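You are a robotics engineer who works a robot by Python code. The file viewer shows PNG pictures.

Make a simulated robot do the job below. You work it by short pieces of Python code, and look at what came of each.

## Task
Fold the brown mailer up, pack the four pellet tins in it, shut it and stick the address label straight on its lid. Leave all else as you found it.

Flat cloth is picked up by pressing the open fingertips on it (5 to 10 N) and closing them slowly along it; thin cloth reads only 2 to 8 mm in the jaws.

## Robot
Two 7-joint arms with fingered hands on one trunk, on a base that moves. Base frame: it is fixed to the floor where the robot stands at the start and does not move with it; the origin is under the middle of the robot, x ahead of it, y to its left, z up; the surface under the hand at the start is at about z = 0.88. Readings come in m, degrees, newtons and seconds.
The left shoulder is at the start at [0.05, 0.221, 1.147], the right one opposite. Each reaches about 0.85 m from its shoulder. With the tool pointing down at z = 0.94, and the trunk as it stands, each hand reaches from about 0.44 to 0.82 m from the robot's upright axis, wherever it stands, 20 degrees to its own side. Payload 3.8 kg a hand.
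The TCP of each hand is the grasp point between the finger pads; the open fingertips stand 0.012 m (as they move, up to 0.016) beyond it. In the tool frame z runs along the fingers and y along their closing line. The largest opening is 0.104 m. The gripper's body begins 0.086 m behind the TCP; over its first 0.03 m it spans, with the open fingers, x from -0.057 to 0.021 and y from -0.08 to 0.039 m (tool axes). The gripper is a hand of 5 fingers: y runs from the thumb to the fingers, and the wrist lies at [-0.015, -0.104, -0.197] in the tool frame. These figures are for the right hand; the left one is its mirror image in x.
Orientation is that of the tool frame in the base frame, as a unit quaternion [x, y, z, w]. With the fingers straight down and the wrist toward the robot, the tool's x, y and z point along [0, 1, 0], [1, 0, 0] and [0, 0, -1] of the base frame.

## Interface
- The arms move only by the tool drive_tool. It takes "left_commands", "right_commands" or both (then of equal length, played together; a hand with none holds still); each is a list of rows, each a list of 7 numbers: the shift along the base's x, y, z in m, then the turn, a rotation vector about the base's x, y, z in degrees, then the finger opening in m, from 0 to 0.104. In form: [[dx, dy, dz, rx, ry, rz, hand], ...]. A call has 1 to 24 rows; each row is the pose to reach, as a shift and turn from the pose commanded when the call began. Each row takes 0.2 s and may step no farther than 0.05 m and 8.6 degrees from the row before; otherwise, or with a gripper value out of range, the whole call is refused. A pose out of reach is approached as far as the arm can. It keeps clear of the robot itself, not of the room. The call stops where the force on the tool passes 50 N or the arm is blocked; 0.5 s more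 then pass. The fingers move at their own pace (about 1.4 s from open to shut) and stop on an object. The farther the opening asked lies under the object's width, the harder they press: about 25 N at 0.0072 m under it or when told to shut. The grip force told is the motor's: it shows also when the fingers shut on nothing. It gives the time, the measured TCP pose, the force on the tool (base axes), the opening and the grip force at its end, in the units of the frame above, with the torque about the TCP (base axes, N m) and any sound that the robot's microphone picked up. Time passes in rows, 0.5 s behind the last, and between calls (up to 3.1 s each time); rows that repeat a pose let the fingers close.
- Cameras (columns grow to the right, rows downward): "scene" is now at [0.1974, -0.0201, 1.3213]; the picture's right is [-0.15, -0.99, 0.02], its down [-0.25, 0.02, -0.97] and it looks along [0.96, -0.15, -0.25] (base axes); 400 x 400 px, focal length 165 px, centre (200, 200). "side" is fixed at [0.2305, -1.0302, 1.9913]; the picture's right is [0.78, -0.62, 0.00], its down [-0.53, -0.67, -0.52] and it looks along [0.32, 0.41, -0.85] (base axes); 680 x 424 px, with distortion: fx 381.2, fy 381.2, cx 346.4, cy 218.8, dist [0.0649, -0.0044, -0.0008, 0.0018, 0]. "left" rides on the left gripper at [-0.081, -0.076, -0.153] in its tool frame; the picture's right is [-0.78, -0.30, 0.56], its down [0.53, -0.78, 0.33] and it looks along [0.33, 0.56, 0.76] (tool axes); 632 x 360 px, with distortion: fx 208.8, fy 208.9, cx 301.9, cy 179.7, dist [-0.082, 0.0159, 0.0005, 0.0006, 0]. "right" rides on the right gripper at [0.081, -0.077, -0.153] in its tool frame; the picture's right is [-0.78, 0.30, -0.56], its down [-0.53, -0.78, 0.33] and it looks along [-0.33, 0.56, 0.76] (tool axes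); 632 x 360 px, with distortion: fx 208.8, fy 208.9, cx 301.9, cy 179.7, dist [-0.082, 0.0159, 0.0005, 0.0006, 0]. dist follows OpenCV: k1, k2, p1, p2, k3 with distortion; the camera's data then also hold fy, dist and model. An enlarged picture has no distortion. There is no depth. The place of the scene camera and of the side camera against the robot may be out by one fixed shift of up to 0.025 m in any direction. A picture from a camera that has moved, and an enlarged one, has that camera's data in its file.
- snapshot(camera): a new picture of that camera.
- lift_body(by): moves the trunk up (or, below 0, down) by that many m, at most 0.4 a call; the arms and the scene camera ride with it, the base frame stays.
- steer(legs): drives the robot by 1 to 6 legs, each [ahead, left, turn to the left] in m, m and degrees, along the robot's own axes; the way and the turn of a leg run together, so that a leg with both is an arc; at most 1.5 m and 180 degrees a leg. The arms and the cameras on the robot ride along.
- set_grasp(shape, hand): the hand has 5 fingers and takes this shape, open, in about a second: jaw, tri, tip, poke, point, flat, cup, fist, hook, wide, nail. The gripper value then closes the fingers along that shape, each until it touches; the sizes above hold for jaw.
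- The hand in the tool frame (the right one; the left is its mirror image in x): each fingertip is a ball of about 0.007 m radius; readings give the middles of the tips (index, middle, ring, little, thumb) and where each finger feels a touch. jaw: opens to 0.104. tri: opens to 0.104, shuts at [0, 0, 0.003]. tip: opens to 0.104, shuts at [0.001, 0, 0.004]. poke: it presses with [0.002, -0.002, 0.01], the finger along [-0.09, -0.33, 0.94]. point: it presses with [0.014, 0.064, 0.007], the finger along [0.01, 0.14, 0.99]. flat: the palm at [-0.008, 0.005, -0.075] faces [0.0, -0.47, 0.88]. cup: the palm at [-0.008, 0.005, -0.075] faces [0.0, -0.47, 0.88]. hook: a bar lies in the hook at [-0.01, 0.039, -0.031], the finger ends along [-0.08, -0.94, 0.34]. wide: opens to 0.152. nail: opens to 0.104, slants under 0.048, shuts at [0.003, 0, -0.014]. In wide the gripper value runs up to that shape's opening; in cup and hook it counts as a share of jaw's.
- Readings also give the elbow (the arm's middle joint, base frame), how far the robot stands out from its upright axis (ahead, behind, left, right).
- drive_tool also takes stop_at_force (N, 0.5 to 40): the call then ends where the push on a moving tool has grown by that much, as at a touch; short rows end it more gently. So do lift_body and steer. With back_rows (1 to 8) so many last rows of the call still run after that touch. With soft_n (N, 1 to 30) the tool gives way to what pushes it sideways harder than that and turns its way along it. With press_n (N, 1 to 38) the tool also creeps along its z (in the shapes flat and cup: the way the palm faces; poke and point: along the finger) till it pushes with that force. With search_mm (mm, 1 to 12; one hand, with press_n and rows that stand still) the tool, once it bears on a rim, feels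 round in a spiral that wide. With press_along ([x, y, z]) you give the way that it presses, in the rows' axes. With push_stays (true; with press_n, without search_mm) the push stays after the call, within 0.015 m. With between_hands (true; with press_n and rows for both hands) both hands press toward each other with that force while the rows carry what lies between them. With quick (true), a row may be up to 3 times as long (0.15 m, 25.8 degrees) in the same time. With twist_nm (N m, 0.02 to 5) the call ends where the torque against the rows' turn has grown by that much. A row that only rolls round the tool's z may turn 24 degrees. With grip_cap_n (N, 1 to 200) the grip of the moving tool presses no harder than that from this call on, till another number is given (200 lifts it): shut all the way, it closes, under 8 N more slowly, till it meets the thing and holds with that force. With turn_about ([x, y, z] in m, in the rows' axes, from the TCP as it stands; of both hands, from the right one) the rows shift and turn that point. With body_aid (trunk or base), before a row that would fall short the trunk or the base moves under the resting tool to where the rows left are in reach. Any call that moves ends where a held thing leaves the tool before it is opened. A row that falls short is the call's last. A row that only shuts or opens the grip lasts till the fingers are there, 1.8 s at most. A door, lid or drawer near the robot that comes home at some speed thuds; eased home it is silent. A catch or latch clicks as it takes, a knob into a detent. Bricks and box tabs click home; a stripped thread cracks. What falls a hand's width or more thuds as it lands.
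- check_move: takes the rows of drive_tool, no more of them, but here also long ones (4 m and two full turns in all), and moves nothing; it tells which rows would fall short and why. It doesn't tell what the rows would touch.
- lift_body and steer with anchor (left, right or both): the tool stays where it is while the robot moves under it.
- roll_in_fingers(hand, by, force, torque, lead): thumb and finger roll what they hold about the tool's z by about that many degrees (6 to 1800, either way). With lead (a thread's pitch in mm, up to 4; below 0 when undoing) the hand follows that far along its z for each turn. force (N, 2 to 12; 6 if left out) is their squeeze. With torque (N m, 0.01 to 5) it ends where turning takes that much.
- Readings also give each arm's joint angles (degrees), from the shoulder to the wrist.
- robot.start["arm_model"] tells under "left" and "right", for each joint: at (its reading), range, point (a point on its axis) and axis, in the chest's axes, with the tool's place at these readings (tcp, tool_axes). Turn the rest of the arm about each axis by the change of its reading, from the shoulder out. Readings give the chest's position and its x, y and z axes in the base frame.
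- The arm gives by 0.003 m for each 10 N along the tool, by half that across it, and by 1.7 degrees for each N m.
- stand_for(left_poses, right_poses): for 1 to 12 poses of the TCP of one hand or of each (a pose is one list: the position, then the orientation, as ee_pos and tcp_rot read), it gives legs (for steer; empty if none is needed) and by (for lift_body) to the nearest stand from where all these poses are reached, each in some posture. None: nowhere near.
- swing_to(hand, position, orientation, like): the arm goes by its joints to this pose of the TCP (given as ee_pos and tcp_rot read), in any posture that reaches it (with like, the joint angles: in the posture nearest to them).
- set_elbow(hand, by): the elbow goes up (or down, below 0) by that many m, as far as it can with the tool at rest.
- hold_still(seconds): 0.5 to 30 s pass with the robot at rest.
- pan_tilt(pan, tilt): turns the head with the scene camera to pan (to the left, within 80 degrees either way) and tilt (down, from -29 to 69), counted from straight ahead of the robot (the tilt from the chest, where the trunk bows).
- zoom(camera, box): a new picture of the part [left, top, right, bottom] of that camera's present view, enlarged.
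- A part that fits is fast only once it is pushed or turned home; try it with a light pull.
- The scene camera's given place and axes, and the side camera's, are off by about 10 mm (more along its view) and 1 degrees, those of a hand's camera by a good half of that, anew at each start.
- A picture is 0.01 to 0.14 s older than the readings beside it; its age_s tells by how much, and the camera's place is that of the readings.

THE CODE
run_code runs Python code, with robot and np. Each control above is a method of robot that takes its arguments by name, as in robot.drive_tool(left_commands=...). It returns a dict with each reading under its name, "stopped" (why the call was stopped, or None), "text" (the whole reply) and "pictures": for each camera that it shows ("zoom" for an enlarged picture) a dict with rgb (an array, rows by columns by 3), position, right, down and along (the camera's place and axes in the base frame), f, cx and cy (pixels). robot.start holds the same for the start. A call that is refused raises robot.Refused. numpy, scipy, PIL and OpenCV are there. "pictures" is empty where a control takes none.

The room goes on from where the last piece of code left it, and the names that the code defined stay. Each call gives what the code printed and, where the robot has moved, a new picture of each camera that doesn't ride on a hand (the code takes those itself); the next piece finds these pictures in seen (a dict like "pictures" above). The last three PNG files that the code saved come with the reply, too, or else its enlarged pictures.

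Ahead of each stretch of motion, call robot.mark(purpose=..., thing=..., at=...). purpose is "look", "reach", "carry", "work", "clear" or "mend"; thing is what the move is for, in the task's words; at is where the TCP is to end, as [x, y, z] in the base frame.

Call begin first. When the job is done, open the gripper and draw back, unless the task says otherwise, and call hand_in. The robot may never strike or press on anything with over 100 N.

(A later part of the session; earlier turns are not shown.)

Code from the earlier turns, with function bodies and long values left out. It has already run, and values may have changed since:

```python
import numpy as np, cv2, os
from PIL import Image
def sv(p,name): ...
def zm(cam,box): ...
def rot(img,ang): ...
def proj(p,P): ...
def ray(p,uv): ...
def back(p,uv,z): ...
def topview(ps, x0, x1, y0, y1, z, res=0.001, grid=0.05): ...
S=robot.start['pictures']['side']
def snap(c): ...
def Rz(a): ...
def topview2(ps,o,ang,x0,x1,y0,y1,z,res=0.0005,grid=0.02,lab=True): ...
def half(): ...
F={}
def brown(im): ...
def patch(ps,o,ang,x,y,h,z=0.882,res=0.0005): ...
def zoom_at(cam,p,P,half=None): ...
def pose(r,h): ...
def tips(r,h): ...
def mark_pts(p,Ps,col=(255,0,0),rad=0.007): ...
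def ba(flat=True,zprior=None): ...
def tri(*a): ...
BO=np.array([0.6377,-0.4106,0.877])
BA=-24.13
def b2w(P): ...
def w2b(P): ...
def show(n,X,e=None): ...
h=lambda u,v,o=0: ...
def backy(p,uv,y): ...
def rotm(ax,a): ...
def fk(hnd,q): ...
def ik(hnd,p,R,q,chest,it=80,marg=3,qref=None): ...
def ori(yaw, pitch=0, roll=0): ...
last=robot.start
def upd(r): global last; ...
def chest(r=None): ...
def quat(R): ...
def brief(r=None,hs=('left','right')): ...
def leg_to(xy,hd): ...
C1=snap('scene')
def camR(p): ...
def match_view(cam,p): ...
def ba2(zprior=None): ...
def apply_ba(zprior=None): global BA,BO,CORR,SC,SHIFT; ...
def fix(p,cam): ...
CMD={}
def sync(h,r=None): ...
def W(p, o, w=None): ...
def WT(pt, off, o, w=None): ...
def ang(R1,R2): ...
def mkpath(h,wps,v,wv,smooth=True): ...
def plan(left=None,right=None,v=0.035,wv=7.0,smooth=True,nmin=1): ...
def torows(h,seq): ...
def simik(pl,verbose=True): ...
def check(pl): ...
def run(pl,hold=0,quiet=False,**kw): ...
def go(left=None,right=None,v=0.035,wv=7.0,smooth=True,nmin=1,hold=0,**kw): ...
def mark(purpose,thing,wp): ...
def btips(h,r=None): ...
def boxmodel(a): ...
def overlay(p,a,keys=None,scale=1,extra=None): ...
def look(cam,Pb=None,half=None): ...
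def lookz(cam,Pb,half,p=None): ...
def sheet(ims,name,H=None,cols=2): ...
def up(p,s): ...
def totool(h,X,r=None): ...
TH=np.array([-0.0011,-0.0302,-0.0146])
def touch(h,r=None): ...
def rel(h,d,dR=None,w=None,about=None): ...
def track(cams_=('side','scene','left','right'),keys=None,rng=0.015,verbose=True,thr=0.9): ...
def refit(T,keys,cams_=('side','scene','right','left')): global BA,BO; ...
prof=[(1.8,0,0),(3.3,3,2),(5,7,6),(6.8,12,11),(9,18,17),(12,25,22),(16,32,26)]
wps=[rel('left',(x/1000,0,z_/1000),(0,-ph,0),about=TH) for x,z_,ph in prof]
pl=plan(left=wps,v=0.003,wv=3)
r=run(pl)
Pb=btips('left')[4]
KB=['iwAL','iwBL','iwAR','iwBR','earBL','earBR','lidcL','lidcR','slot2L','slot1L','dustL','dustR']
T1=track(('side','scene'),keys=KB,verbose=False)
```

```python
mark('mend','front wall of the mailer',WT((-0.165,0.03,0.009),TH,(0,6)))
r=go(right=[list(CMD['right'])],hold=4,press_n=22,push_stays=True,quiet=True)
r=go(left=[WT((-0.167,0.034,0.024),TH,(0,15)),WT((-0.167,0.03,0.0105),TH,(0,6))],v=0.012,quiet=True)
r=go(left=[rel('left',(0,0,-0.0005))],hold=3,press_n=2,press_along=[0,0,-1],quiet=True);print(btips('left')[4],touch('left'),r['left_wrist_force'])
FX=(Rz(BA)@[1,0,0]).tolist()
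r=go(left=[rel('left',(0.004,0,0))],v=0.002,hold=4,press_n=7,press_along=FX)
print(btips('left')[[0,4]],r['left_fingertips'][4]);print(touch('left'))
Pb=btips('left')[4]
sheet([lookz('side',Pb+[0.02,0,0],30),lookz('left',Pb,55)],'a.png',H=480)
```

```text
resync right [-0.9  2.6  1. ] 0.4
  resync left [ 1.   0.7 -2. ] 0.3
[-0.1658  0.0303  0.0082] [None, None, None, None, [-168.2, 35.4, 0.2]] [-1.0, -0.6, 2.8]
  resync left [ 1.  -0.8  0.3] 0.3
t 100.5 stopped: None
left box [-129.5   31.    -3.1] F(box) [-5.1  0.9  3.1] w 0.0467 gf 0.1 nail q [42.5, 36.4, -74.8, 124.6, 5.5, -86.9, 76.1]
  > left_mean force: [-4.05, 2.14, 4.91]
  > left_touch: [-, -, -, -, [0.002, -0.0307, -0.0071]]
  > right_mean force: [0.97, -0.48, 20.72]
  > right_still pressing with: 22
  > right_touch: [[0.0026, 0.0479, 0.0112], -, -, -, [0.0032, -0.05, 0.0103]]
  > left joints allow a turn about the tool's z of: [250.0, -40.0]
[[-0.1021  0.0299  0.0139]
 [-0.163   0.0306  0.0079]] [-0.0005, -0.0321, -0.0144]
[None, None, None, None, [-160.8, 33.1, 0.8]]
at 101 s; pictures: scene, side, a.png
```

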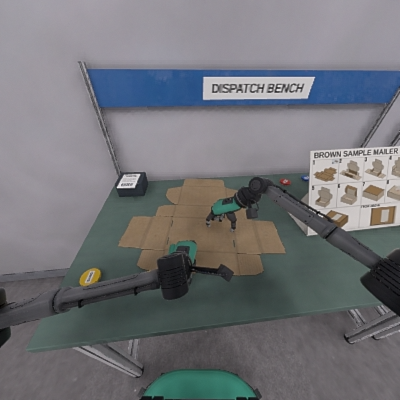

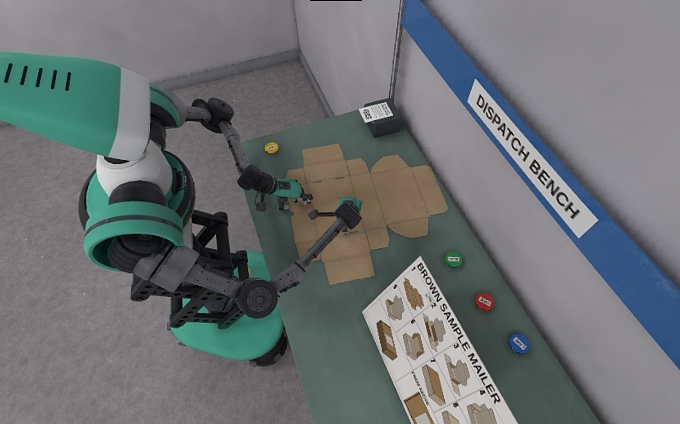

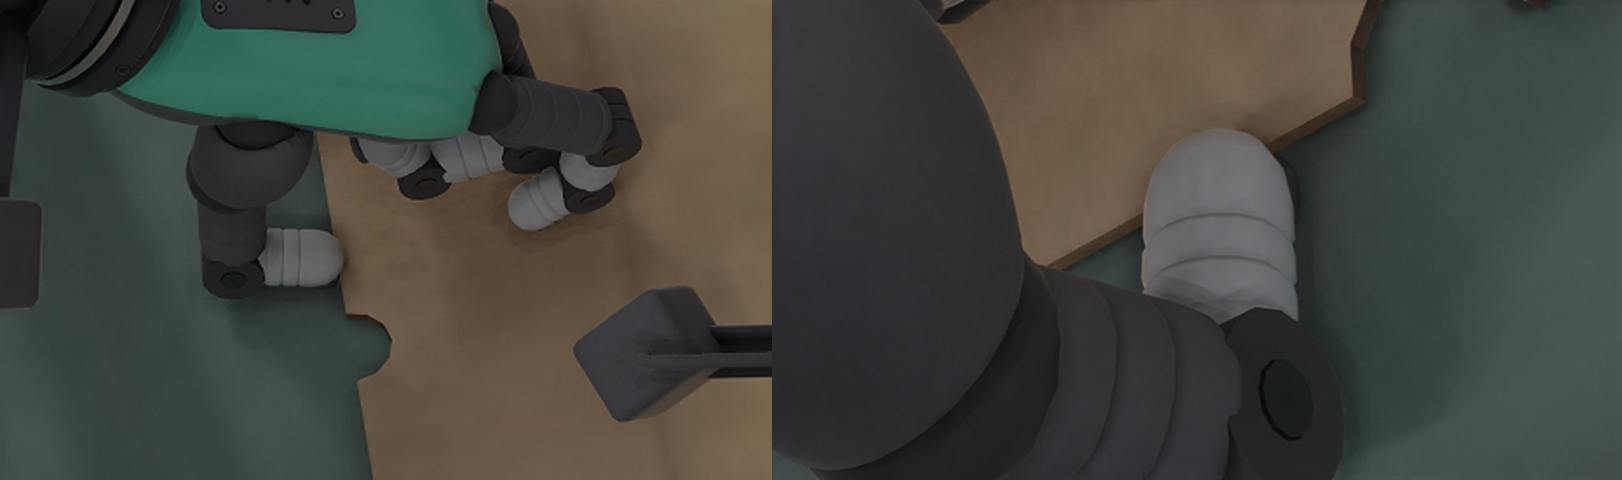

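```python
mark('work','front wall of the mailer',rel('left',(0.002,0,0.01)))
r=go(left=[rel('left',(0.002,0,0.0)),rel('left',(0.003,0,0.002),(0,-1,0),about=TH),rel('left',(0.003,0,0.009),(0,-5,0),about=TH)],v=0.0015,hold=2,press_n=8,press_along=FX)
print(btips('left')[[0,4]],r['left_fingertips'][4]);print(touch('left'))
Pb=btips('left')[4]
sheet([lookz('side',Pb+[0.02,0,0],30),lookz('left',Pb,55),overlay(lookz('scene',(-0.13,-0.10,0),40),{'f':7}),overlay(lookz('right',(-0.15,0,0),120),{'f':7})],'a.png',H=480)
```

```text
resync left [-0.9  0.8 -2. ] 0.1
t 103.1 stopped: None
left box [-126.6   31.8    6.7] F(box) [-6.8  2.2 -1.1] w 0.0446 gf 0.1 nail q [42.0, 37.3, -76.2, 126.5, -0.7, -86.4, 77.5]
  > left_mean force: [-4.78, 4.7, -0.97]
  > left_touch: [-, -, -, -, [0.0022, -0.0255, -0.0072]]
  > right_mean force: [2.15, -1.86, 21.84]
  > right_still pressing with: 22
  > right_touch: [[0.0016, 0.0492, 0.0109], -, -, -, [0.0014, -0.05, 0.0108]]
  > left joints allow a turn about the tool's z of: [260.0, -40.0]
[[-0.1007  0.0307  0.026 ]
 [-0.159   0.0306  0.0157]] [-0.0013, -0.0301, -0.0151]
[None, None, None, None, [-153.0, 34.1, 8.9]]
at 103 s; pictures: scene, side, a.png
```

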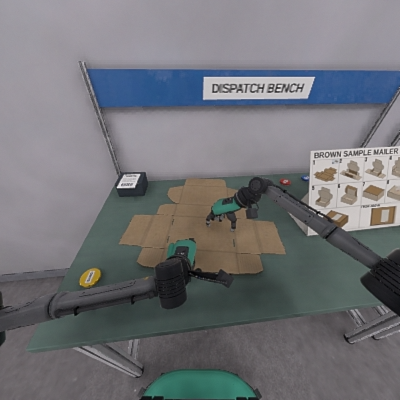

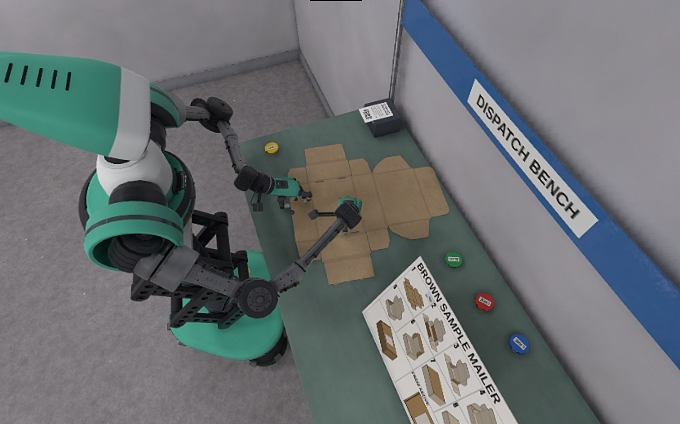

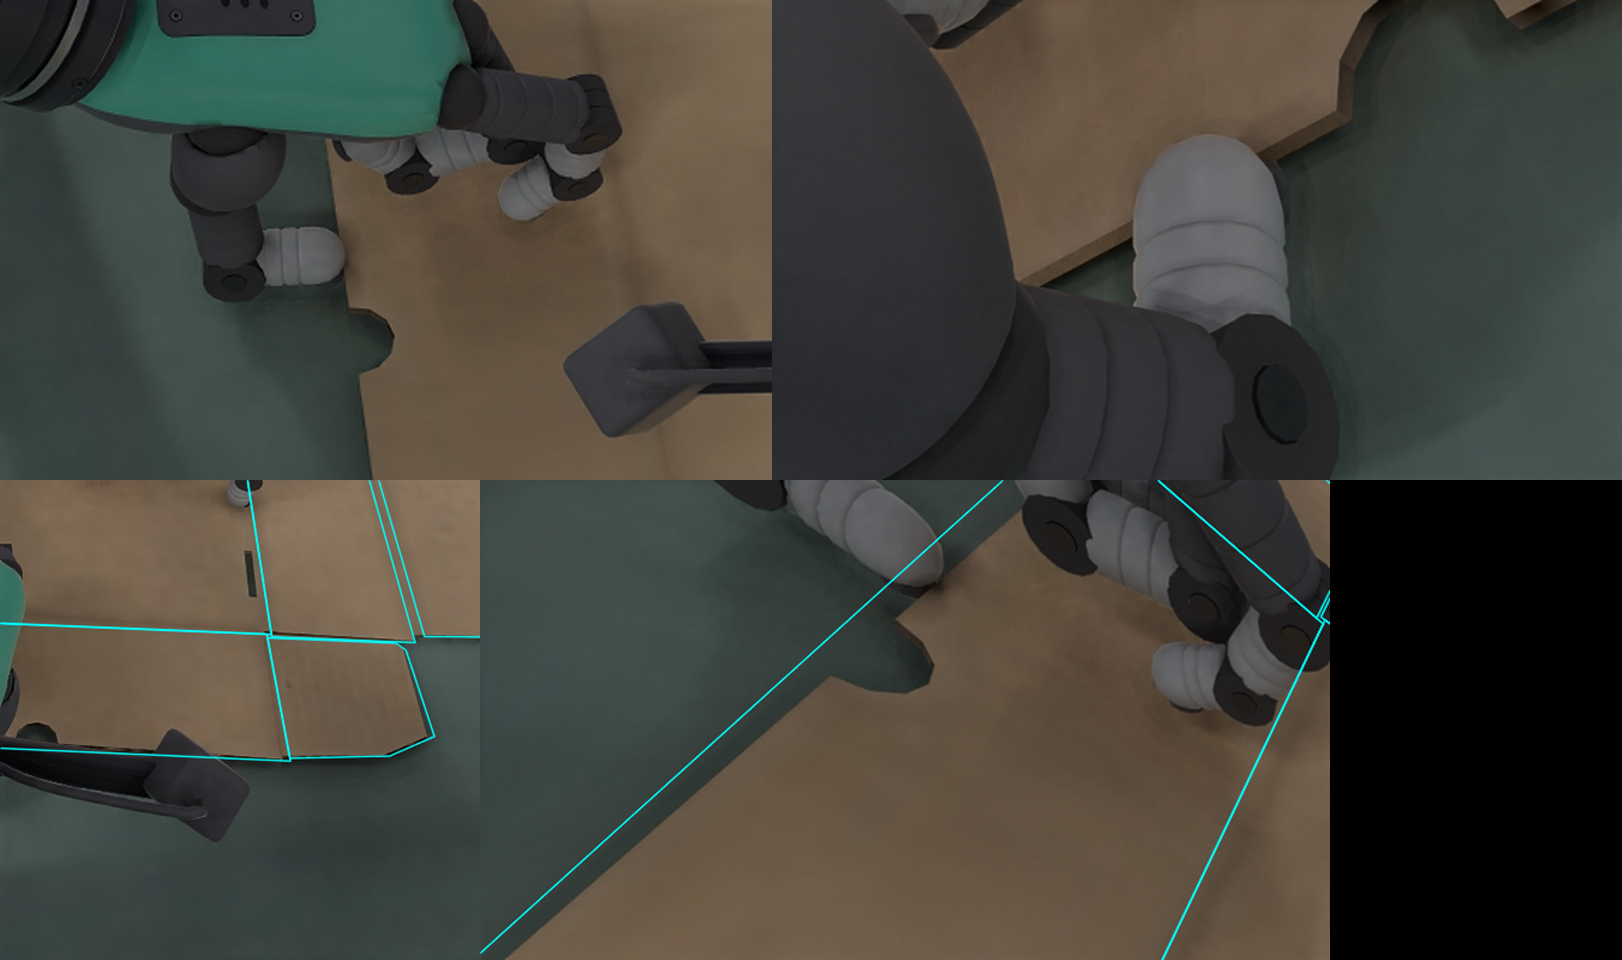

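```python
T1=track(('side','scene'),keys=KB,verbose=False);refit(T1,KB)
NP=np.array([0.002,-0.0255,-0.0072])
def bpose(h): return w2b(CMD[h][0]),Rz(-BA)@CMD[h][1]
def arcpts(h,off,hinge,axis,dth,drot,n):
    # carry tool point off about a hinge line (box frame) by dth, turning the hand by drot about the same axis
    p,R=bpose(h);c0=p+R@off;axis=np.array(axis,float);hinge=np.array(hinge,float);out=[]
    for s in np.linspace(0,1,n+1)[1:]:
        out.append(WT(hinge+rotm(axis,np.radians(dth*s))@(c0-hinge),off,rotm(axis,np.radians(drot*s))@R))
    return out
p,R=bpose('left');print('nail',p+R@NP)
wps=arcpts('left',NP,(-0.079,0,0.001),(0,1,0),22,8,5)
mark('work','front wall of the mailer',wps[-1])
def bdir(v): v=np.array(v,float); return (Rz(BA)@(v/np.linalg.norm(v))).tolist()
pl=plan(left=wps,v=0.003);print(simik(pl))
r=run(pl,hold=1,press_n=6,press_along=bdir((1,0,-0.3)))
print(btips('left')[[0,4]],r['left_fingertips'][4]);print(touch('left'))
Pb=btips('left')[4]
sheet([lookz('side',Pb+[0.02,0,0],30),lookz('left',Pb,55),overlay(lookz('scene',(-0.13,-0.10,0),40),{'f':28}),overlay(lookz('right',(-0.15,0,0),120),{'f':28})],'a.png',H=480)
```

```text
shift 4.4 -0.4 turn -1.24 rms 1.2
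nail [-0.158   0.0309  0.0089]
left 9 rows; worst 0.0001 q end [ 46.  35. -70. 125.  14. -91.  72.] elbow [-0.34  0.35  0.17] wrist [-0.24  0.04  0.22]
{'left': np.float64(0.00011726085431217506)}
  resync left [12.2  0.3 -2.1] 0.3
t 105.4 stopped: None
left box [-111.2   29.6   30. ] F(box) [ 0.4 -0.1  0.5] w 0.0438 gf 0.0 nail q [46.2, 34.1, -69.2, 122.8, 14.2, -90.1, 70.9]
  > right_still pressing with: 22
  > right_touch: [[0.0023, 0.0489, 0.0114], -, -, -, [0.0013, -0.0514, 0.0108]]
  > left joints allow a turn about the tool's z of: [240.0, -30.0]
[[-0.0829  0.0291  0.0456]
 [-0.1421  0.0276  0.0434]] [-0.0013, -0.0301, -0.0151]
None
at 105 s; pictures: scene, side, a.png
```

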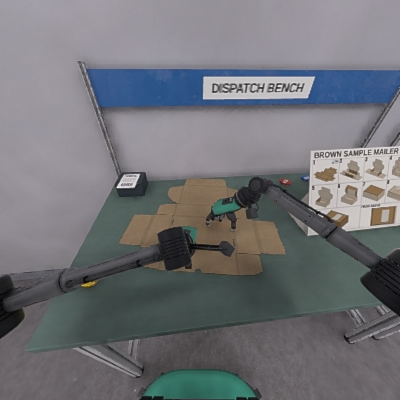

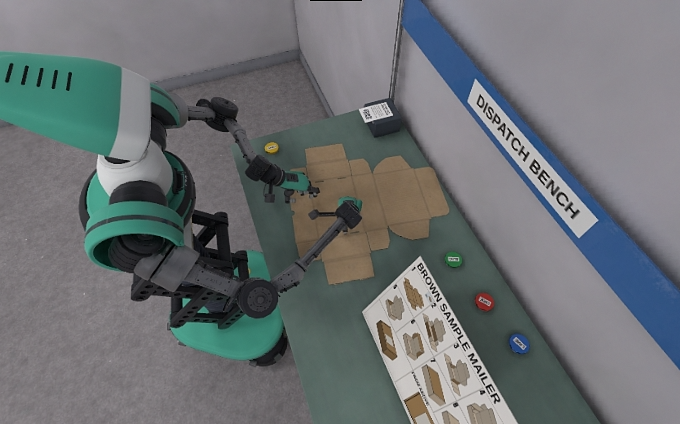

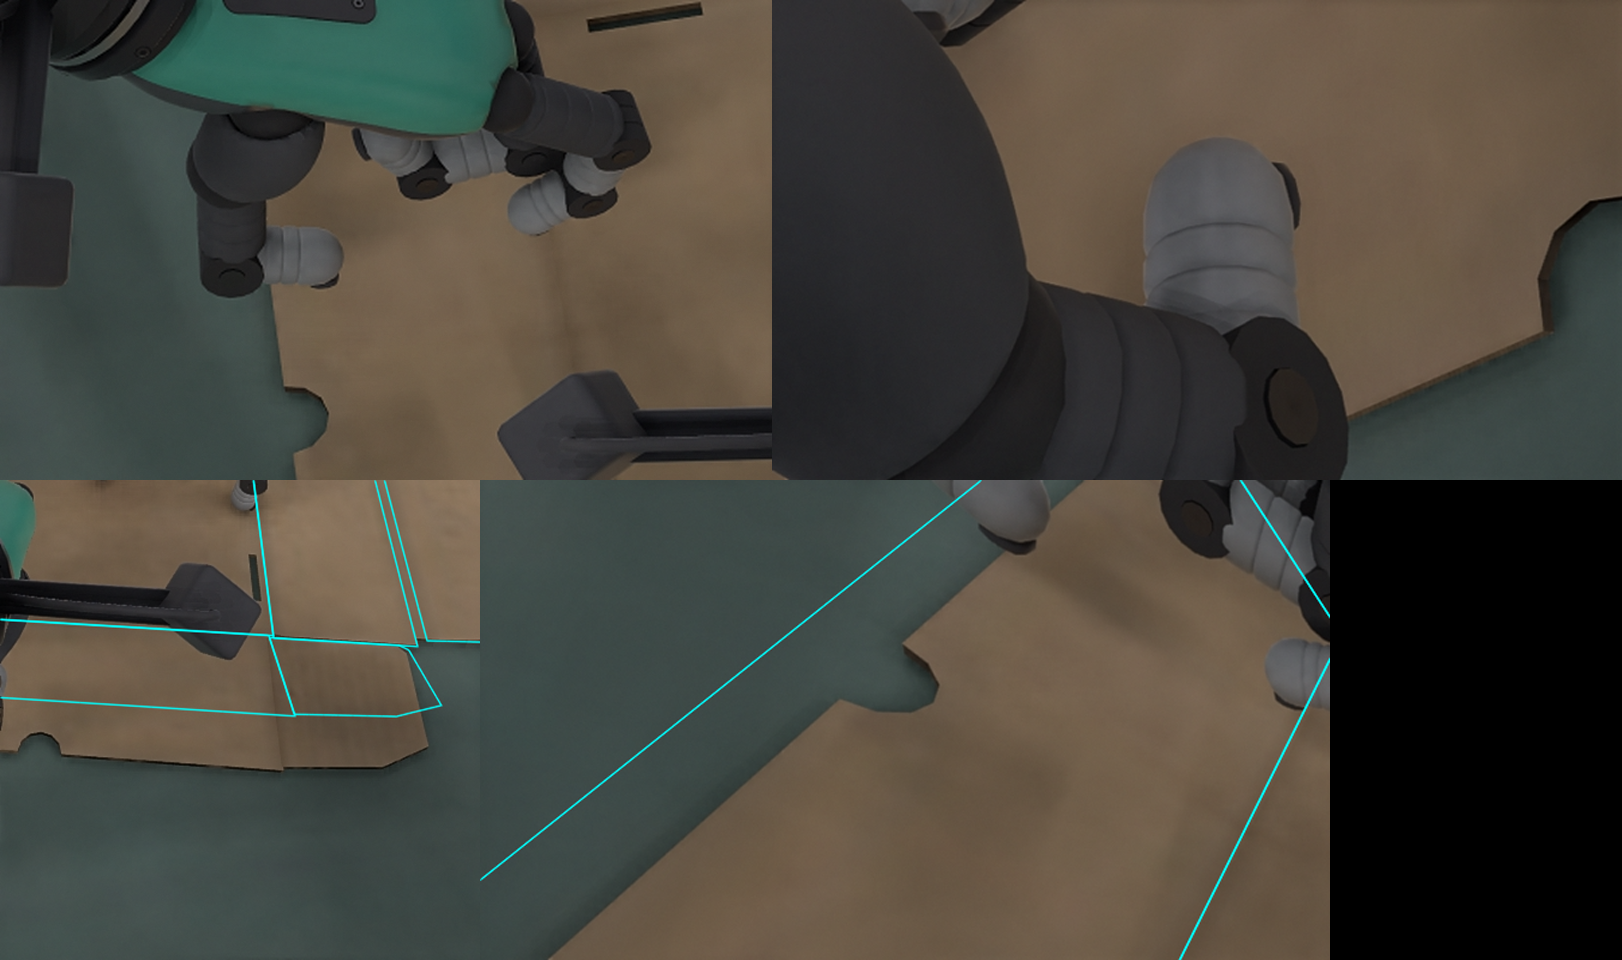

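```python
T1=track(('side','scene'),keys=KB,verbose=False);refit(T1,KB)
Sn=fix(snap('side'),'side');Cn=fix(snap('scene'),'scene')
Image.fromarray(topview2([fix(S,'side')],(0.3458,-0.3932),-17.85,-0.05,0.75,-0.65,0.6,BO[2],res=0.001,grid=0.05)).save('a.png')
Image.fromarray(topview2([fix(C1,'scene')],(0.3458,-0.3932),-17.85,-0.05,0.3,-0.65,0.6,BO[2],res=0.001,grid=0.05)).save('b.png')
print(BO,BA,(BO-[0.3458,-0.3932,0])@Rz(-17.85))
```

```text
shift 0.7 -0.1 turn -0.24 rms 1.2
[ 0.6461 -0.4145  0.8793] -27.801713748094425 [0.2924 0.0718 0.8793]
at 105 s; pictures: a.png, b.png
```

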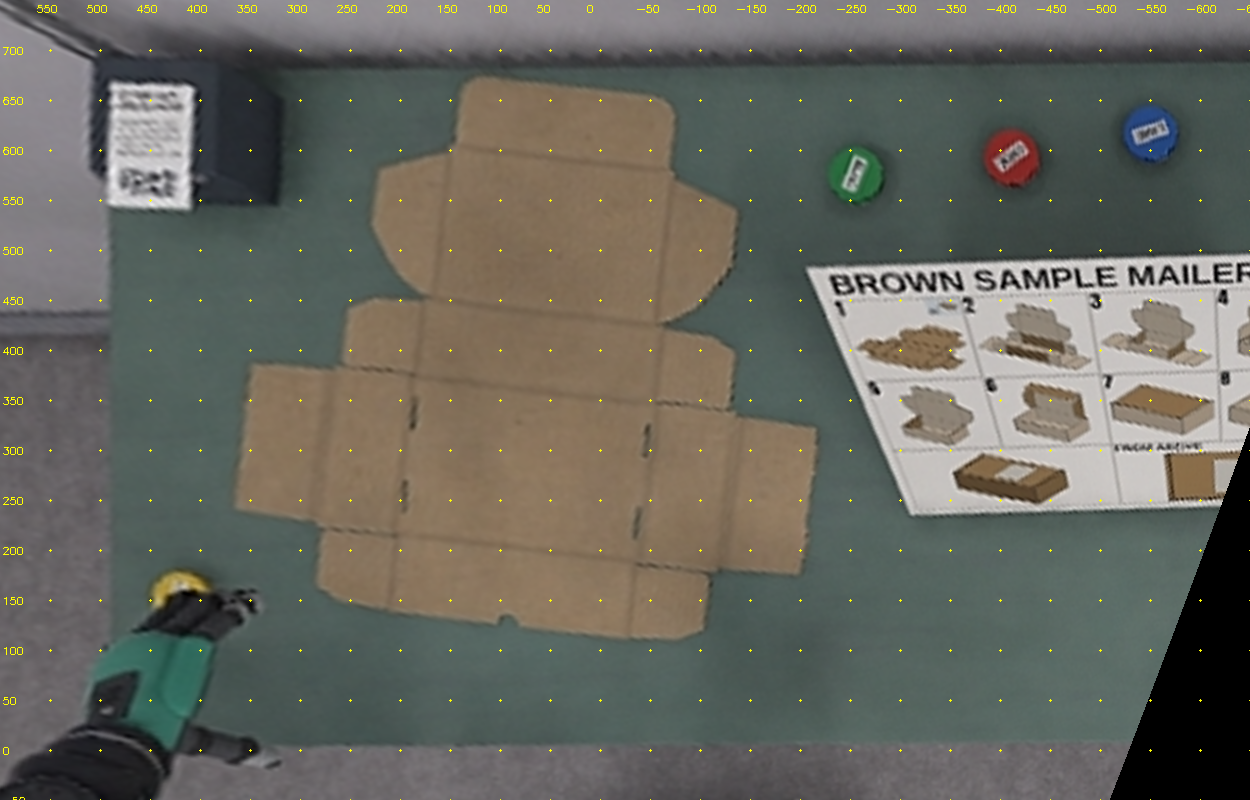

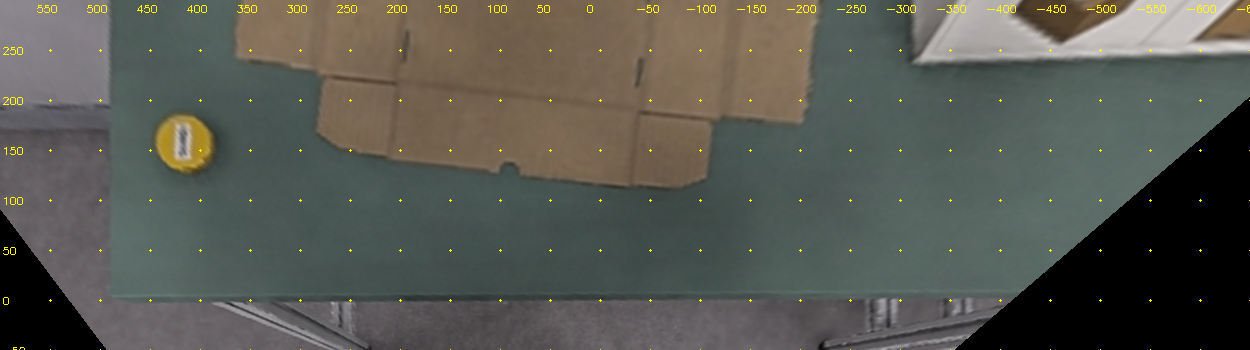

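```python
TA=-17.55; TO=np.array([0.3458,-0.3932,BO[2]])+Rz(TA)@[0.0055,0,0]
def t2w(P): return TO+np.asarray(P,float)@Rz(TA).T
def w2t(P): return (np.asarray(P,float)-TO)@Rz(TA)
def rpos(): x,y,h=last['robot x, y, heading']; return np.array([x,y,TO[2]]),h
rp,rh=rpos(); rb=w2b(rp); print('robot in box',rb,rh-BA)
BOn=t2w([0.040,0.05,0]);BAn=TA
tgt=BOn+Rz(BAn)@rb; leg=leg_to(tgt,BAn+rh-BA);print(leg)
mark('carry','brown mailer, to the bench edge',BOn+Rz(BAn)@w2b(CMD['right'][0]))
r=go(right=[list(CMD['right'])],hold=3,press_n=9,push_stays=True,quiet=True)
before=(pose(last,'right'),BO.copy(),BA)
def after_base(r0,r1):
    (x0,y0,h0),(x1,y1,h1)=r0,r1
    for h in CMD:
        Q=Rz(h1-h0);CMD[h][0]=np.array([x1,y1,0])+Q@(CMD[h][0]-[x0,y0,0]);CMD[h][1]=Q@CMD[h][1]
def drive(legs,**kw):
    r=upd(robot.steer(legs=legs,**kw)); sync('left');sync('right'); return r
r=drive([leg]); brief(); print(r['robot x, y, heading'])
BO=BOn;BA=BAn
T1=track(('side','scene'),keys=KB,rng=0.03)
sheet([overlay(look('side',(0.1,0,0),120),{}),overlay(look('scene',(0.05,0,0),110),{})],'a.png',H=600)
```

```text
robot in box [-0.5257 -0.0288  0.    ] 3.801713748094425
[-0.2481610652119598, -0.1202063179055422, 10.251713748094428]
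  resync right [ 0.4 -0.7  0.4] 0.2
t 109.3 stopped: None
left box [-359.3  -57.5   30.3] F(box) [-0.3 -0.4  0.5] w 0.0438 gf 0.0 nail q [46.3, 34.0, -69.2, 122.7, 14.2, -90.1, 70.9]
right box [-217.5 -128.9   13.3] F(box) [-0.1 -0.9  8.2] w 0.0716 gf 0.1 nail q [54.4, 30.3, -53.5, 77.8, 79.9, -66.5, -44.3]
  > right_touch: [[0.0019, 0.0476, 0.0108], -, -, -, [0.0, -0.0498, 0.0102]]
[-0.1119, -0.2282, -14.2]
iwAL {}
iwBL {}
iwAR {}
iwBR {}
earBL {}
earBR {}
lidcL {}
lidcR {}
slot2L {}
slot1L {}
dustL {'side': [-12.0, -24.0], 'scene': [-11.5, -26.0]}
dustR {}
at 109 s; pictures: scene, side, a.png
```

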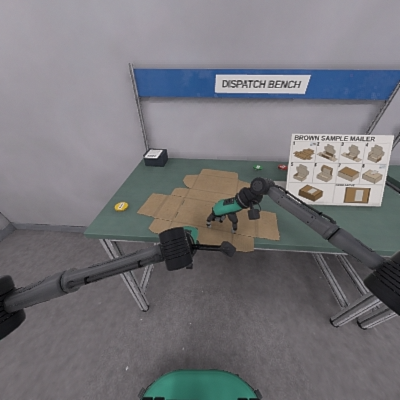

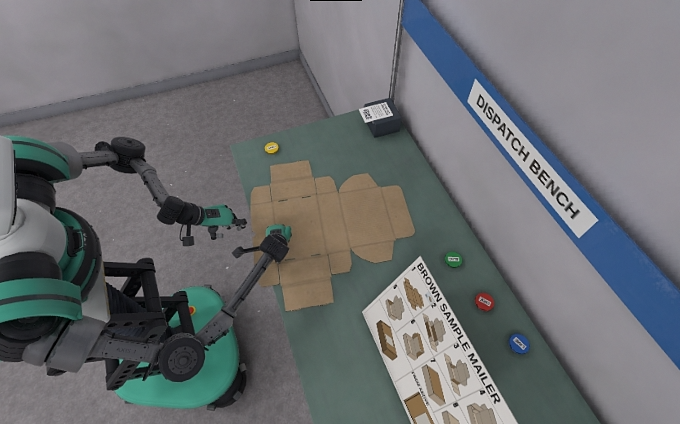

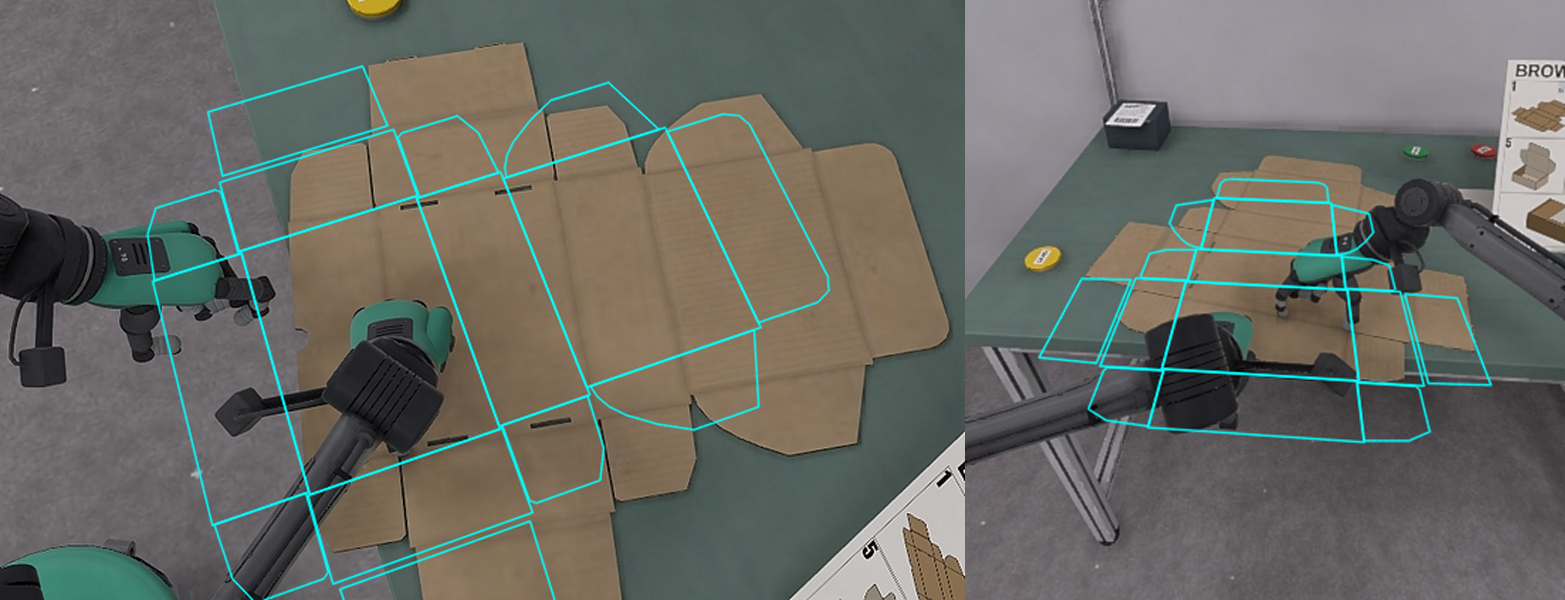

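```python
BO=t2w([0.125,0.03,0]);BA=-28.0
T1=track(('side',),keys=KB+['earFL','notch','slot1R','slot2R'],rng=0.03,verbose=True);refit(T1,KB)
T1=track(('side','scene'),keys=KB,rng=0.012,verbose=False);refit(T1,KB)
print(w2t(BO),BA-TA);print(btips('right')[[0,4]], w2t(tips(last,'right'))[[0,4]])
Image.fromarray(topview2([look('side',(0.1,0,0),130)],TO,TA,-0.1,0.6,-0.4,0.55,BO[2],res=0.001,grid=0.05)).save('a.png')
sheet([lookz('scene',btips('right')[[0,4]].mean(0),25),lookz('right',btips('right')[0],45),lookz('right',btips('right')[4],45),lookz('left',btips('right')[[0,4]].mean(0),70)],'b.png',H=450)
```

```text
iwAL {'side': [11.5, 12.0]}
iwBL {'side': [10.5, 12.0]}
iwAR {'side': [13.0, 10.5]}
iwBR {'side': [13.0, 10.5]}
earBL {'side': [12.0, 11.0]}
earBR {'side': [12.5, 10.5]}
lidcL {'side': [11.5, 11.0]}
lidcR {'side': [12.0, 11.0]}
slot2L {'side': [12.0, 12.0]}
slot1L {'side': [11.5, 11.5]}
dustL {'side': [11.0, 11.0]}
dustR {'side': [12.5, 11.0]}
earFL {'side': [11.0, 11.5]}
notch {'side': [12.5, 11.0]}
slot1R {'side': [12.5, 11.0]}
slot2R {'side': [12.5, 11.0]}
shift 11.9 11.0 turn 0.1 rms 0.8
shift -0.1 -0.7 turn 0.04 rms 1.3
[0.1386 0.038  0.    ] -10.317597725410238
[[-0.0769 -0.0264  0.0107]
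 [-0.0785 -0.1167  0.0108]] [[ 0.0582  0.0258  0.0107]
 [ 0.0404 -0.0628  0.0108]]
at 109 s; pictures: a.png, b.png
```

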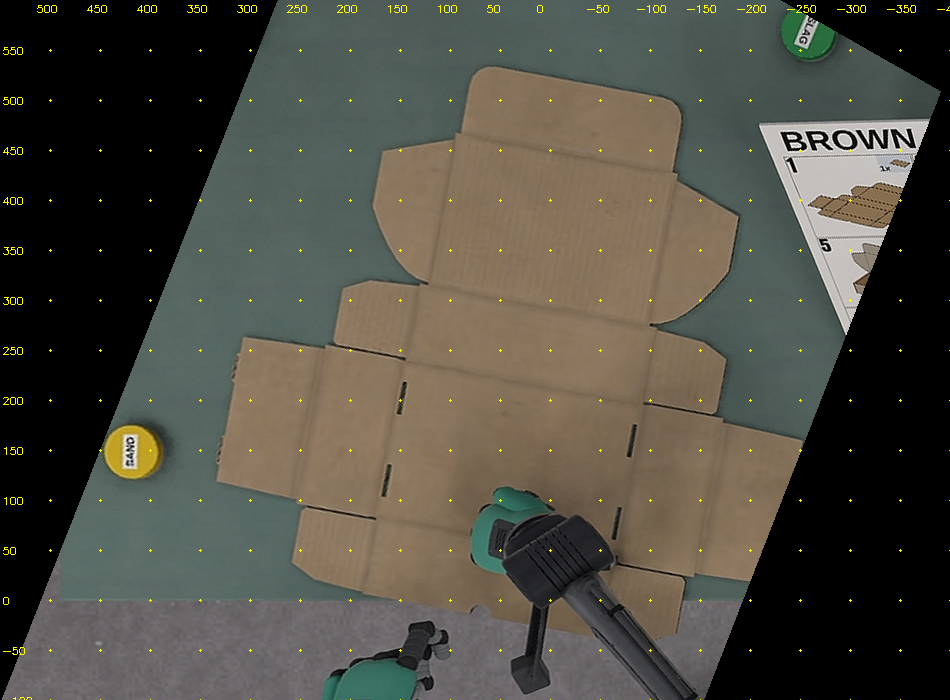

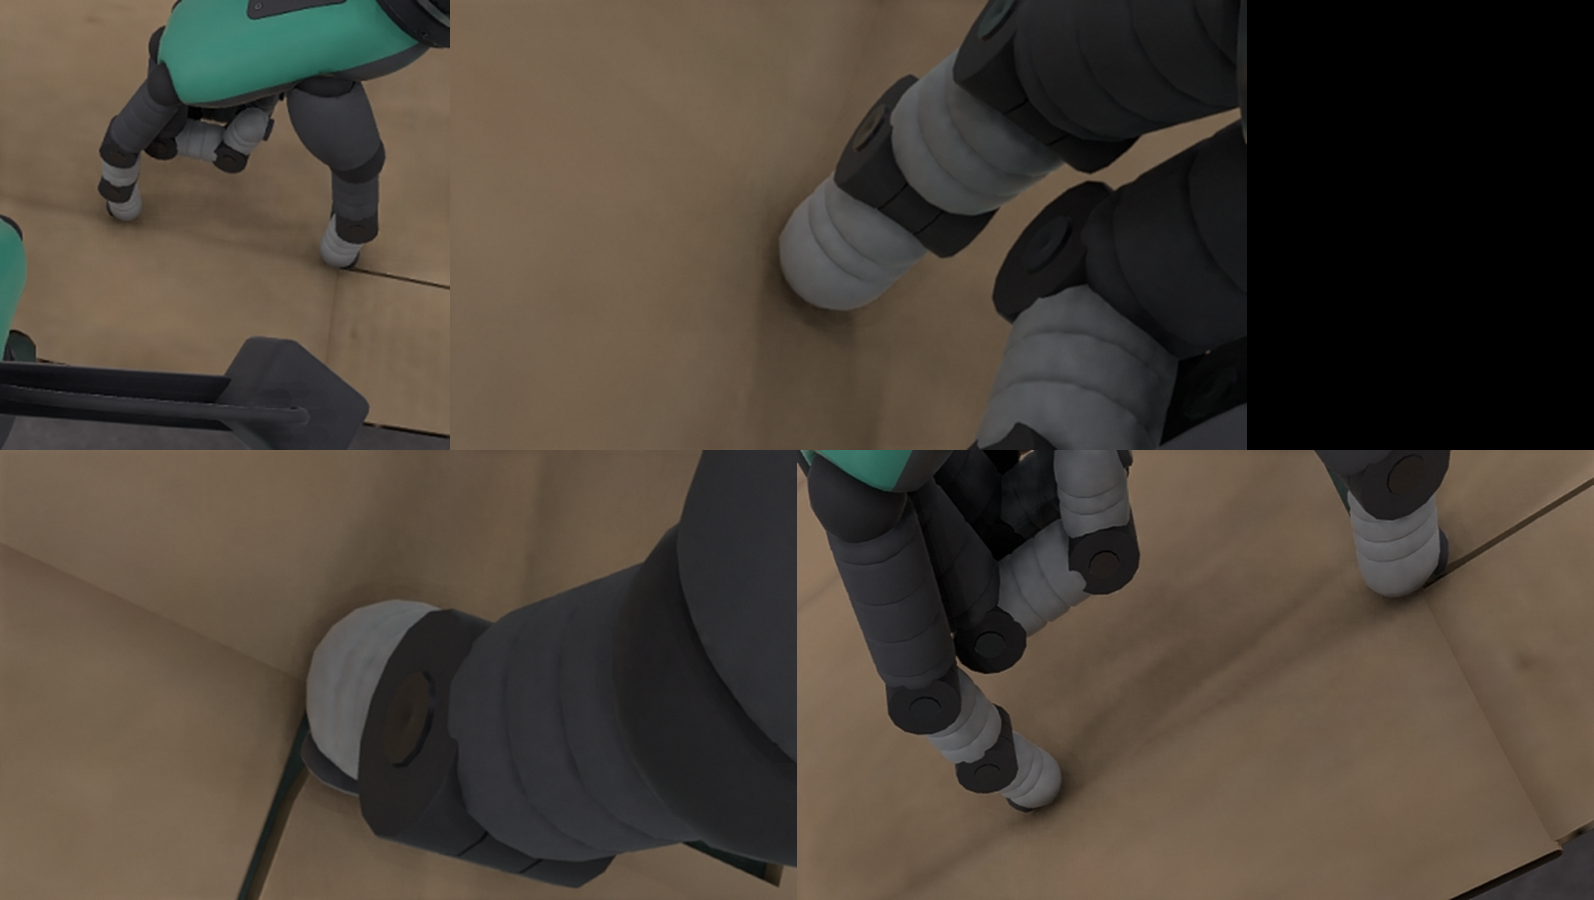

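```python
BOn=t2w([0.040,0.05,0]);BAn=TA
def Wn(p,o,w=None,off=(0,0,0)):
    R=ori(*o); return [BOn+Rz(BAn)@(np.array(p)-R@np.array(off)),Rz(BAn)@R,w]
mark('mend','brown mailer',W((0.02,-0.055,0.012),(75,0)))
pl=plan(right=[W((-0.07,-0.07,0.028),(82,0),0.085),W((0.01,-0.056,0.03),(76,0),0.104),W((0.02,-0.055,0.014),(75,0),0.104)],
        left=[Wn((-0.195,0.07,0.02),(0,20),0.045,TH)],v=0.025);print(simik(pl))
r=run(pl,quiet=True)
r=go(right=[rel('right',(0,0,-0.001))],hold=3,press_n=7);print(touch('right'),r['right_touch'],r['right_fingertips'])
p,R=bpose('right'); wp=[BOn+Rz(BAn)@p,Rz(BAn)@R,None]
mark('carry','brown mailer, to the bench edge',wp)
r=go(right=[wp],v=0.012,wv=2,press_n=7,push_stays=True)
BO=BOn.copy();BA=BAn
T1=track(('side',),keys=KB,rng=0.03)
sheet([overlay(look('side',(0.1,0,0),120),{}),overlay(look('scene',(0.05,0,0),110),{})],'a.png',H=600)
```

```text
left 5 rows; worst 0.0 q end [ 36.  50. -79. 136. -15. -81.  82.] elbow [-0.58  0.32  0.18] wrist [-0.44  0.02  0.17]
right 5 rows; worst 0.0001 q end [ 65.  16. -53.  47.  77. -62. -45.] elbow [-0.27 -0.33  0.23] wrist [ 0.01 -0.16  0.21]
{'left': np.float64(8.570512360260756e-06), 'right': np.float64(5.618530207128767e-05)}
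  resync right [ 1.6  1.1 -2.5] 0.2
t 113.3 stopped: None
right box [ 21.6 -53.9  10.5] F(box) [ 0.5 -2.   7.8] w 0.0925 gf 0.1 nail q [64.2, 15.8, -51.9, 47.2, 75.9, -62.0, -46.0]
  > left_mean force: [0.02, -0.02, -0.15]
  > right_mean force: [-0.2, -0.66, 5.64]
  > right_touch: [[0.0006, 0.058, 0.0068], -, -, -, [0.0004, -0.0604, 0.0072]]
  > right joints allow a turn about the tool's z of: [130.0, -10.0]
[[36.0, 2.3, 3.9], None, None, None, [5.7, -112.2, 3.2]] [[0.0006, 0.058, 0.0068], None, None, None, [0.0004, -0.0604, 0.0072]] [[0.0002, 0.057, 0.0023], [-0.009, -0.0035, -0.0471], [-0.0254, -0.0069, -0.0569], [-0.0372, -0.0081, -0.0624], [0.0002, -0.0609, 0.001]]
  resync right [ 2.7 -0.2  2.9] 0.7
t 115.9 stopped: None
right box [-65.5 -55.2  13.4] F(box) [2.4 0.5 7.7] w 0.0859 gf 0.0 nail q [54.2, 27.0, -52.1, 75.6, 75.5, -65.5, -40.5]
  > right_still pressing with: 7
  > right_touch: [[0.0026, 0.0559, 0.0097], -, -, -, [0.0028, -0.0552, 0.0085]]
  > right joints allow a turn about the tool's z of: [180.0, -50.0]
iwAL {}
iwBL {}
iwAR {'side': [21.5, -16.5]}
iwBR {}
earBL {}
earBR {}
lidcL {}
lidcR {}
slot2L {}
slot1L {}
dustL {'side': [-27.0, -26.0]}
dustR {}
at 127 s; pictures: scene, side, a.png
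```

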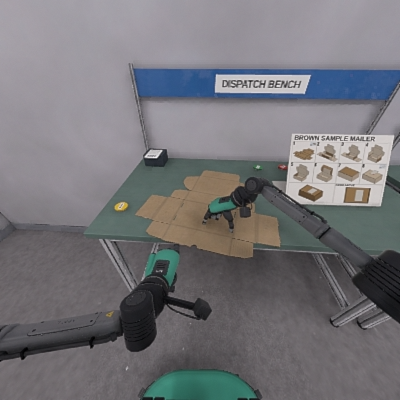

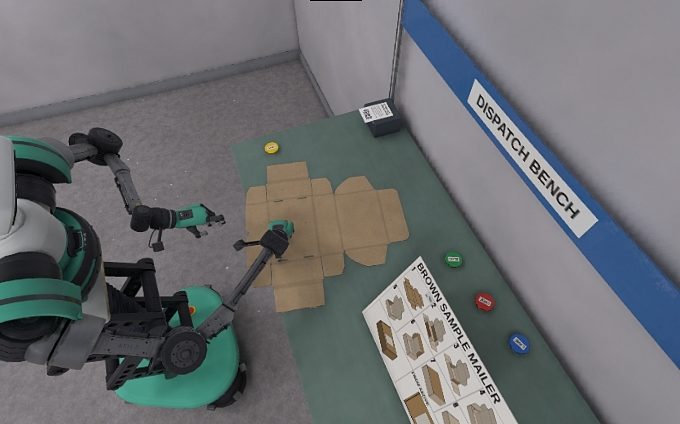

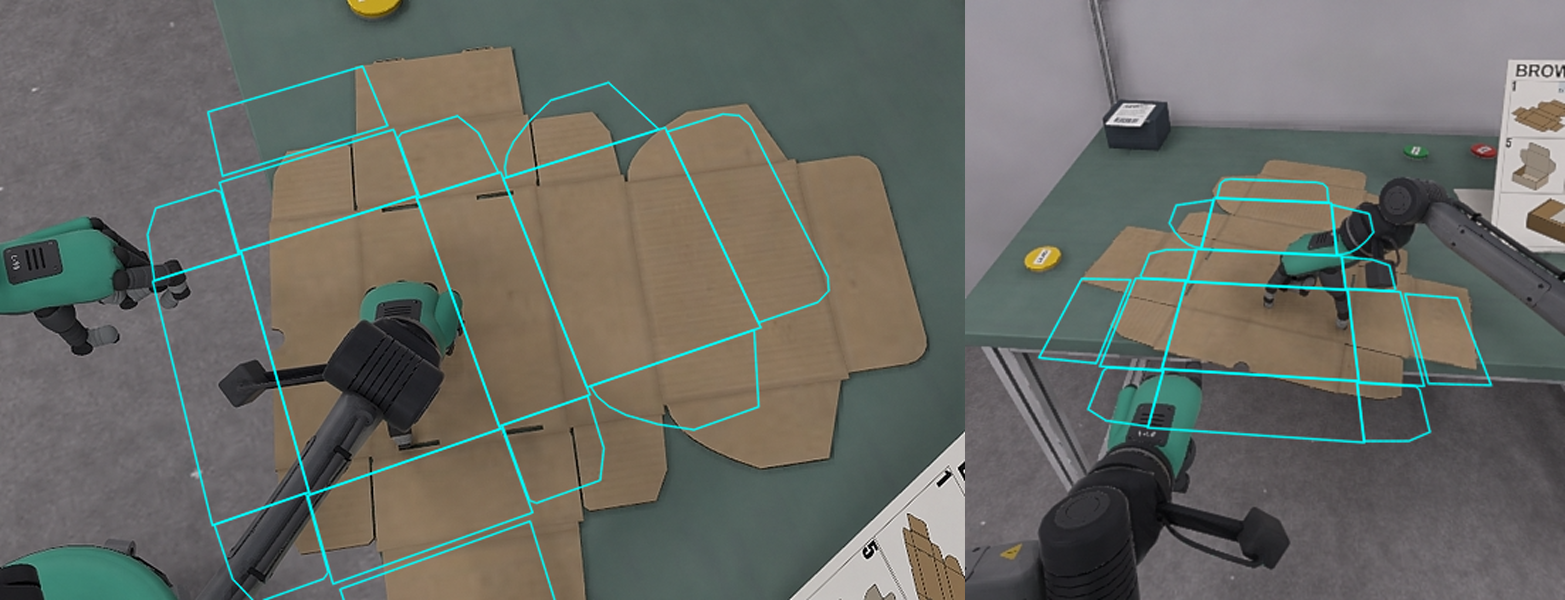

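```python
BO=t2w([0.118,0.035,0]);BA=-30.0
T1=track(('side',),keys=KB+['earFL','notch','slot1R','slot2R'],rng=0.025,verbose=False);refit(T1,KB)
T1=track(('side','scene'),keys=KB,rng=0.012,verbose=False);refit(T1,KB)
print(w2t(BO),BA-TA);print(btips('right')[[0,4]], w2t(tips(last,'right'))[[0,4]]);print(btips('left')[[0,4]])
for Y in (-0.05,0,0.03,0.05,0.08): print(Y,w2t(b2w([-0.157,Y,0])))
Image.fromarray(topview2([look('side',(0.1,0,0),150)],TO,TA,-0.1,0.6,-0.4,0.55,BO[2],res=0.001,grid=0.05)).save('a.png')
```

```text
shift -0.4 6.5 turn 0.46 rms 0.8
shift 0.2 -0.8 turn 0.1 rms 1.4
[0.119  0.0406 0.    ] -11.895783854626469
[[-0.0402 -0.0058  0.0101]
 [-0.0509 -0.1101  0.0111]] [[ 0.0785  0.0432  0.0101]
 [ 0.0466 -0.0566  0.0111]]
[[-0.2333  0.0322  0.0388]
 [-0.2881  0.0202  0.0196]]
-0.05 [-0.0449  0.024   0.    ]
0 [-0.0346  0.073   0.    ]
0.03 [-0.0284  0.1023  0.    ]
0.05 [-0.0243  0.1219  0.    ]
0.08 [-0.0181  0.1513  0.    ]
at 157 s; pictures: a.png
```

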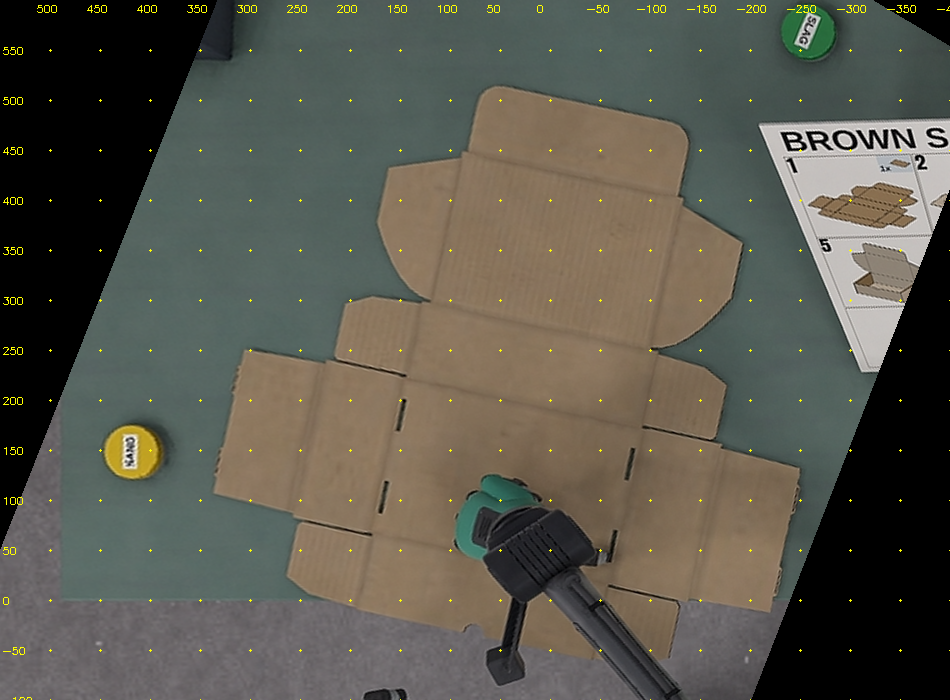

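```python
mark('reach','front wall of the mailer',WT((-0.146,0.03,-0.013),TH,(0,32)))
pl=plan(right=[rel('right',(0.005,0,0.01)),W((0.025,-0.065,0.024),(80,0),0.08),W((0.028,-0.065,0.016),(80,0),0.08)],
        left=[WT((-0.20,0.03,-0.012),TH,(0,32),0.045),WT((-0.175,0.03,-0.014),TH,(0,32)),WT((-0.146,0.03,-0.013),TH,(0,32))],v=0.015,wv=4);print(simik(pl));check(pl)
```

```text
left 10 rows; worst 0.0 q end [ 43.  42. -78. 110. -22. -51.  85.] elbow [-0.52  0.28  0.17] wrist [-0.31  0.05  0.1 ]
right 10 rows; worst 0.0001 q end [ 62.  20. -51.  54.  76. -65. -47.] elbow [-0.25 -0.36  0.22] wrist [ 0.02 -0.17  0.21]
{'left': np.float64(5.276108518170063e-06), 'right': np.float64(0.00014195872153679293)}
every row is in reach
left fingertips at the last pose, as now bent (base frame): [[0.407, -0.319, 0.898], [0.373, -0.288, 0.908], [0.374, -0.271, 0.913], [0.376, -0.258, 0.919], [0.363, -0.294, 0.867]]
right fingertips at the last pose, as now bent (base frame): [[0.496, -0.424, 0.886], [0.471, -0.47, 0.938], [0.481, -0.483, 0.947], [0.49, -0.491, 0.953], [0.428, -0.502, 0.89]]
at 158 s; pictures: scene, side
```

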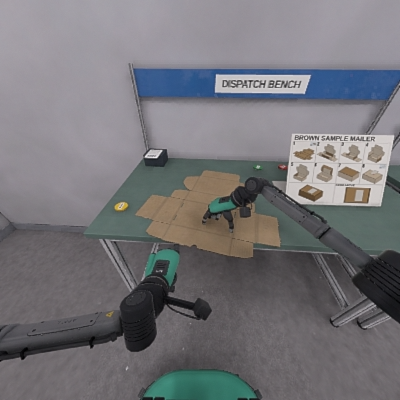

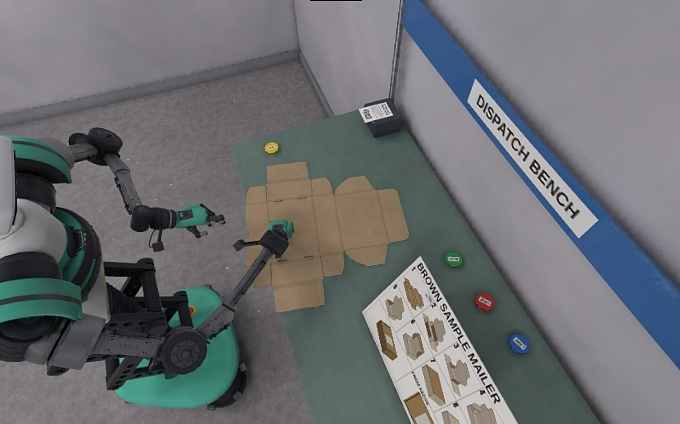

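```python
r=run(pl,quiet=True)
r=go(right=[rel('right',(0,0,-0.002))],hold=3,press_n=10,push_stays=True,quiet=True)
def fwall(th,Y,rad,pitch,gap=0.0095):
    t=np.radians(th); return WT((-0.079-rad*np.cos(t)-gap*np.sin(t),Y,0.001+rad*np.sin(t)-gap*np.cos(t)),TH,(0,pitch))
wps=[fwall(0,0.03,0.066,32),fwall(15,0.03,0.065,31),fwall(30,0.035,0.064,29),fwall(45,0.04,0.064,27),fwall(60,0.04,0.064,25)]
mark('work','front wall of the mailer',wps[-1])
r=go(left=wps,v=0.009,hold=2);print(touch('left'))
sheet([overlay(look('side',(-0.1,0,0),57),{'f':60}),overlay(look('scene',(-0.08,0,0),60),{'f':60}),overlay(look('left'),{'f':60}),overlay(look('right'),{'f':60})],'a.png',H=480)
```

```text
resync right [-3.4  1.5  2.4] 0.5
t 166.2 stopped: None
left box [-88.2  43.2  49.9] F(box) [-3.6  0.7 -3.5] w 0.0441 gf 0.0 nail q [55.2, 42.5, -76.5, 111.7, 2.2, -55.1, 71.6]
  > left_mean force: [-2.61, 2.6, -3.59]
  > left_touch: [-, -, -, -, [-0.0007, -0.0249, -0.0183]]
  > right_mean force: [3.56, 0.31, 10.97]
  > right_still pressing with: 10
  > right_touch: [[0.0026, 0.0518, 0.0098], -, -, -, [0.0014, -0.0497, 0.0113]]
  > left joints allow a turn about the tool's z of: [50.0, -120.0]
[None, None, None, None, [-118.6, 42.3, 55.9]]
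at 166 s; pictures: scene, side, a.png
```

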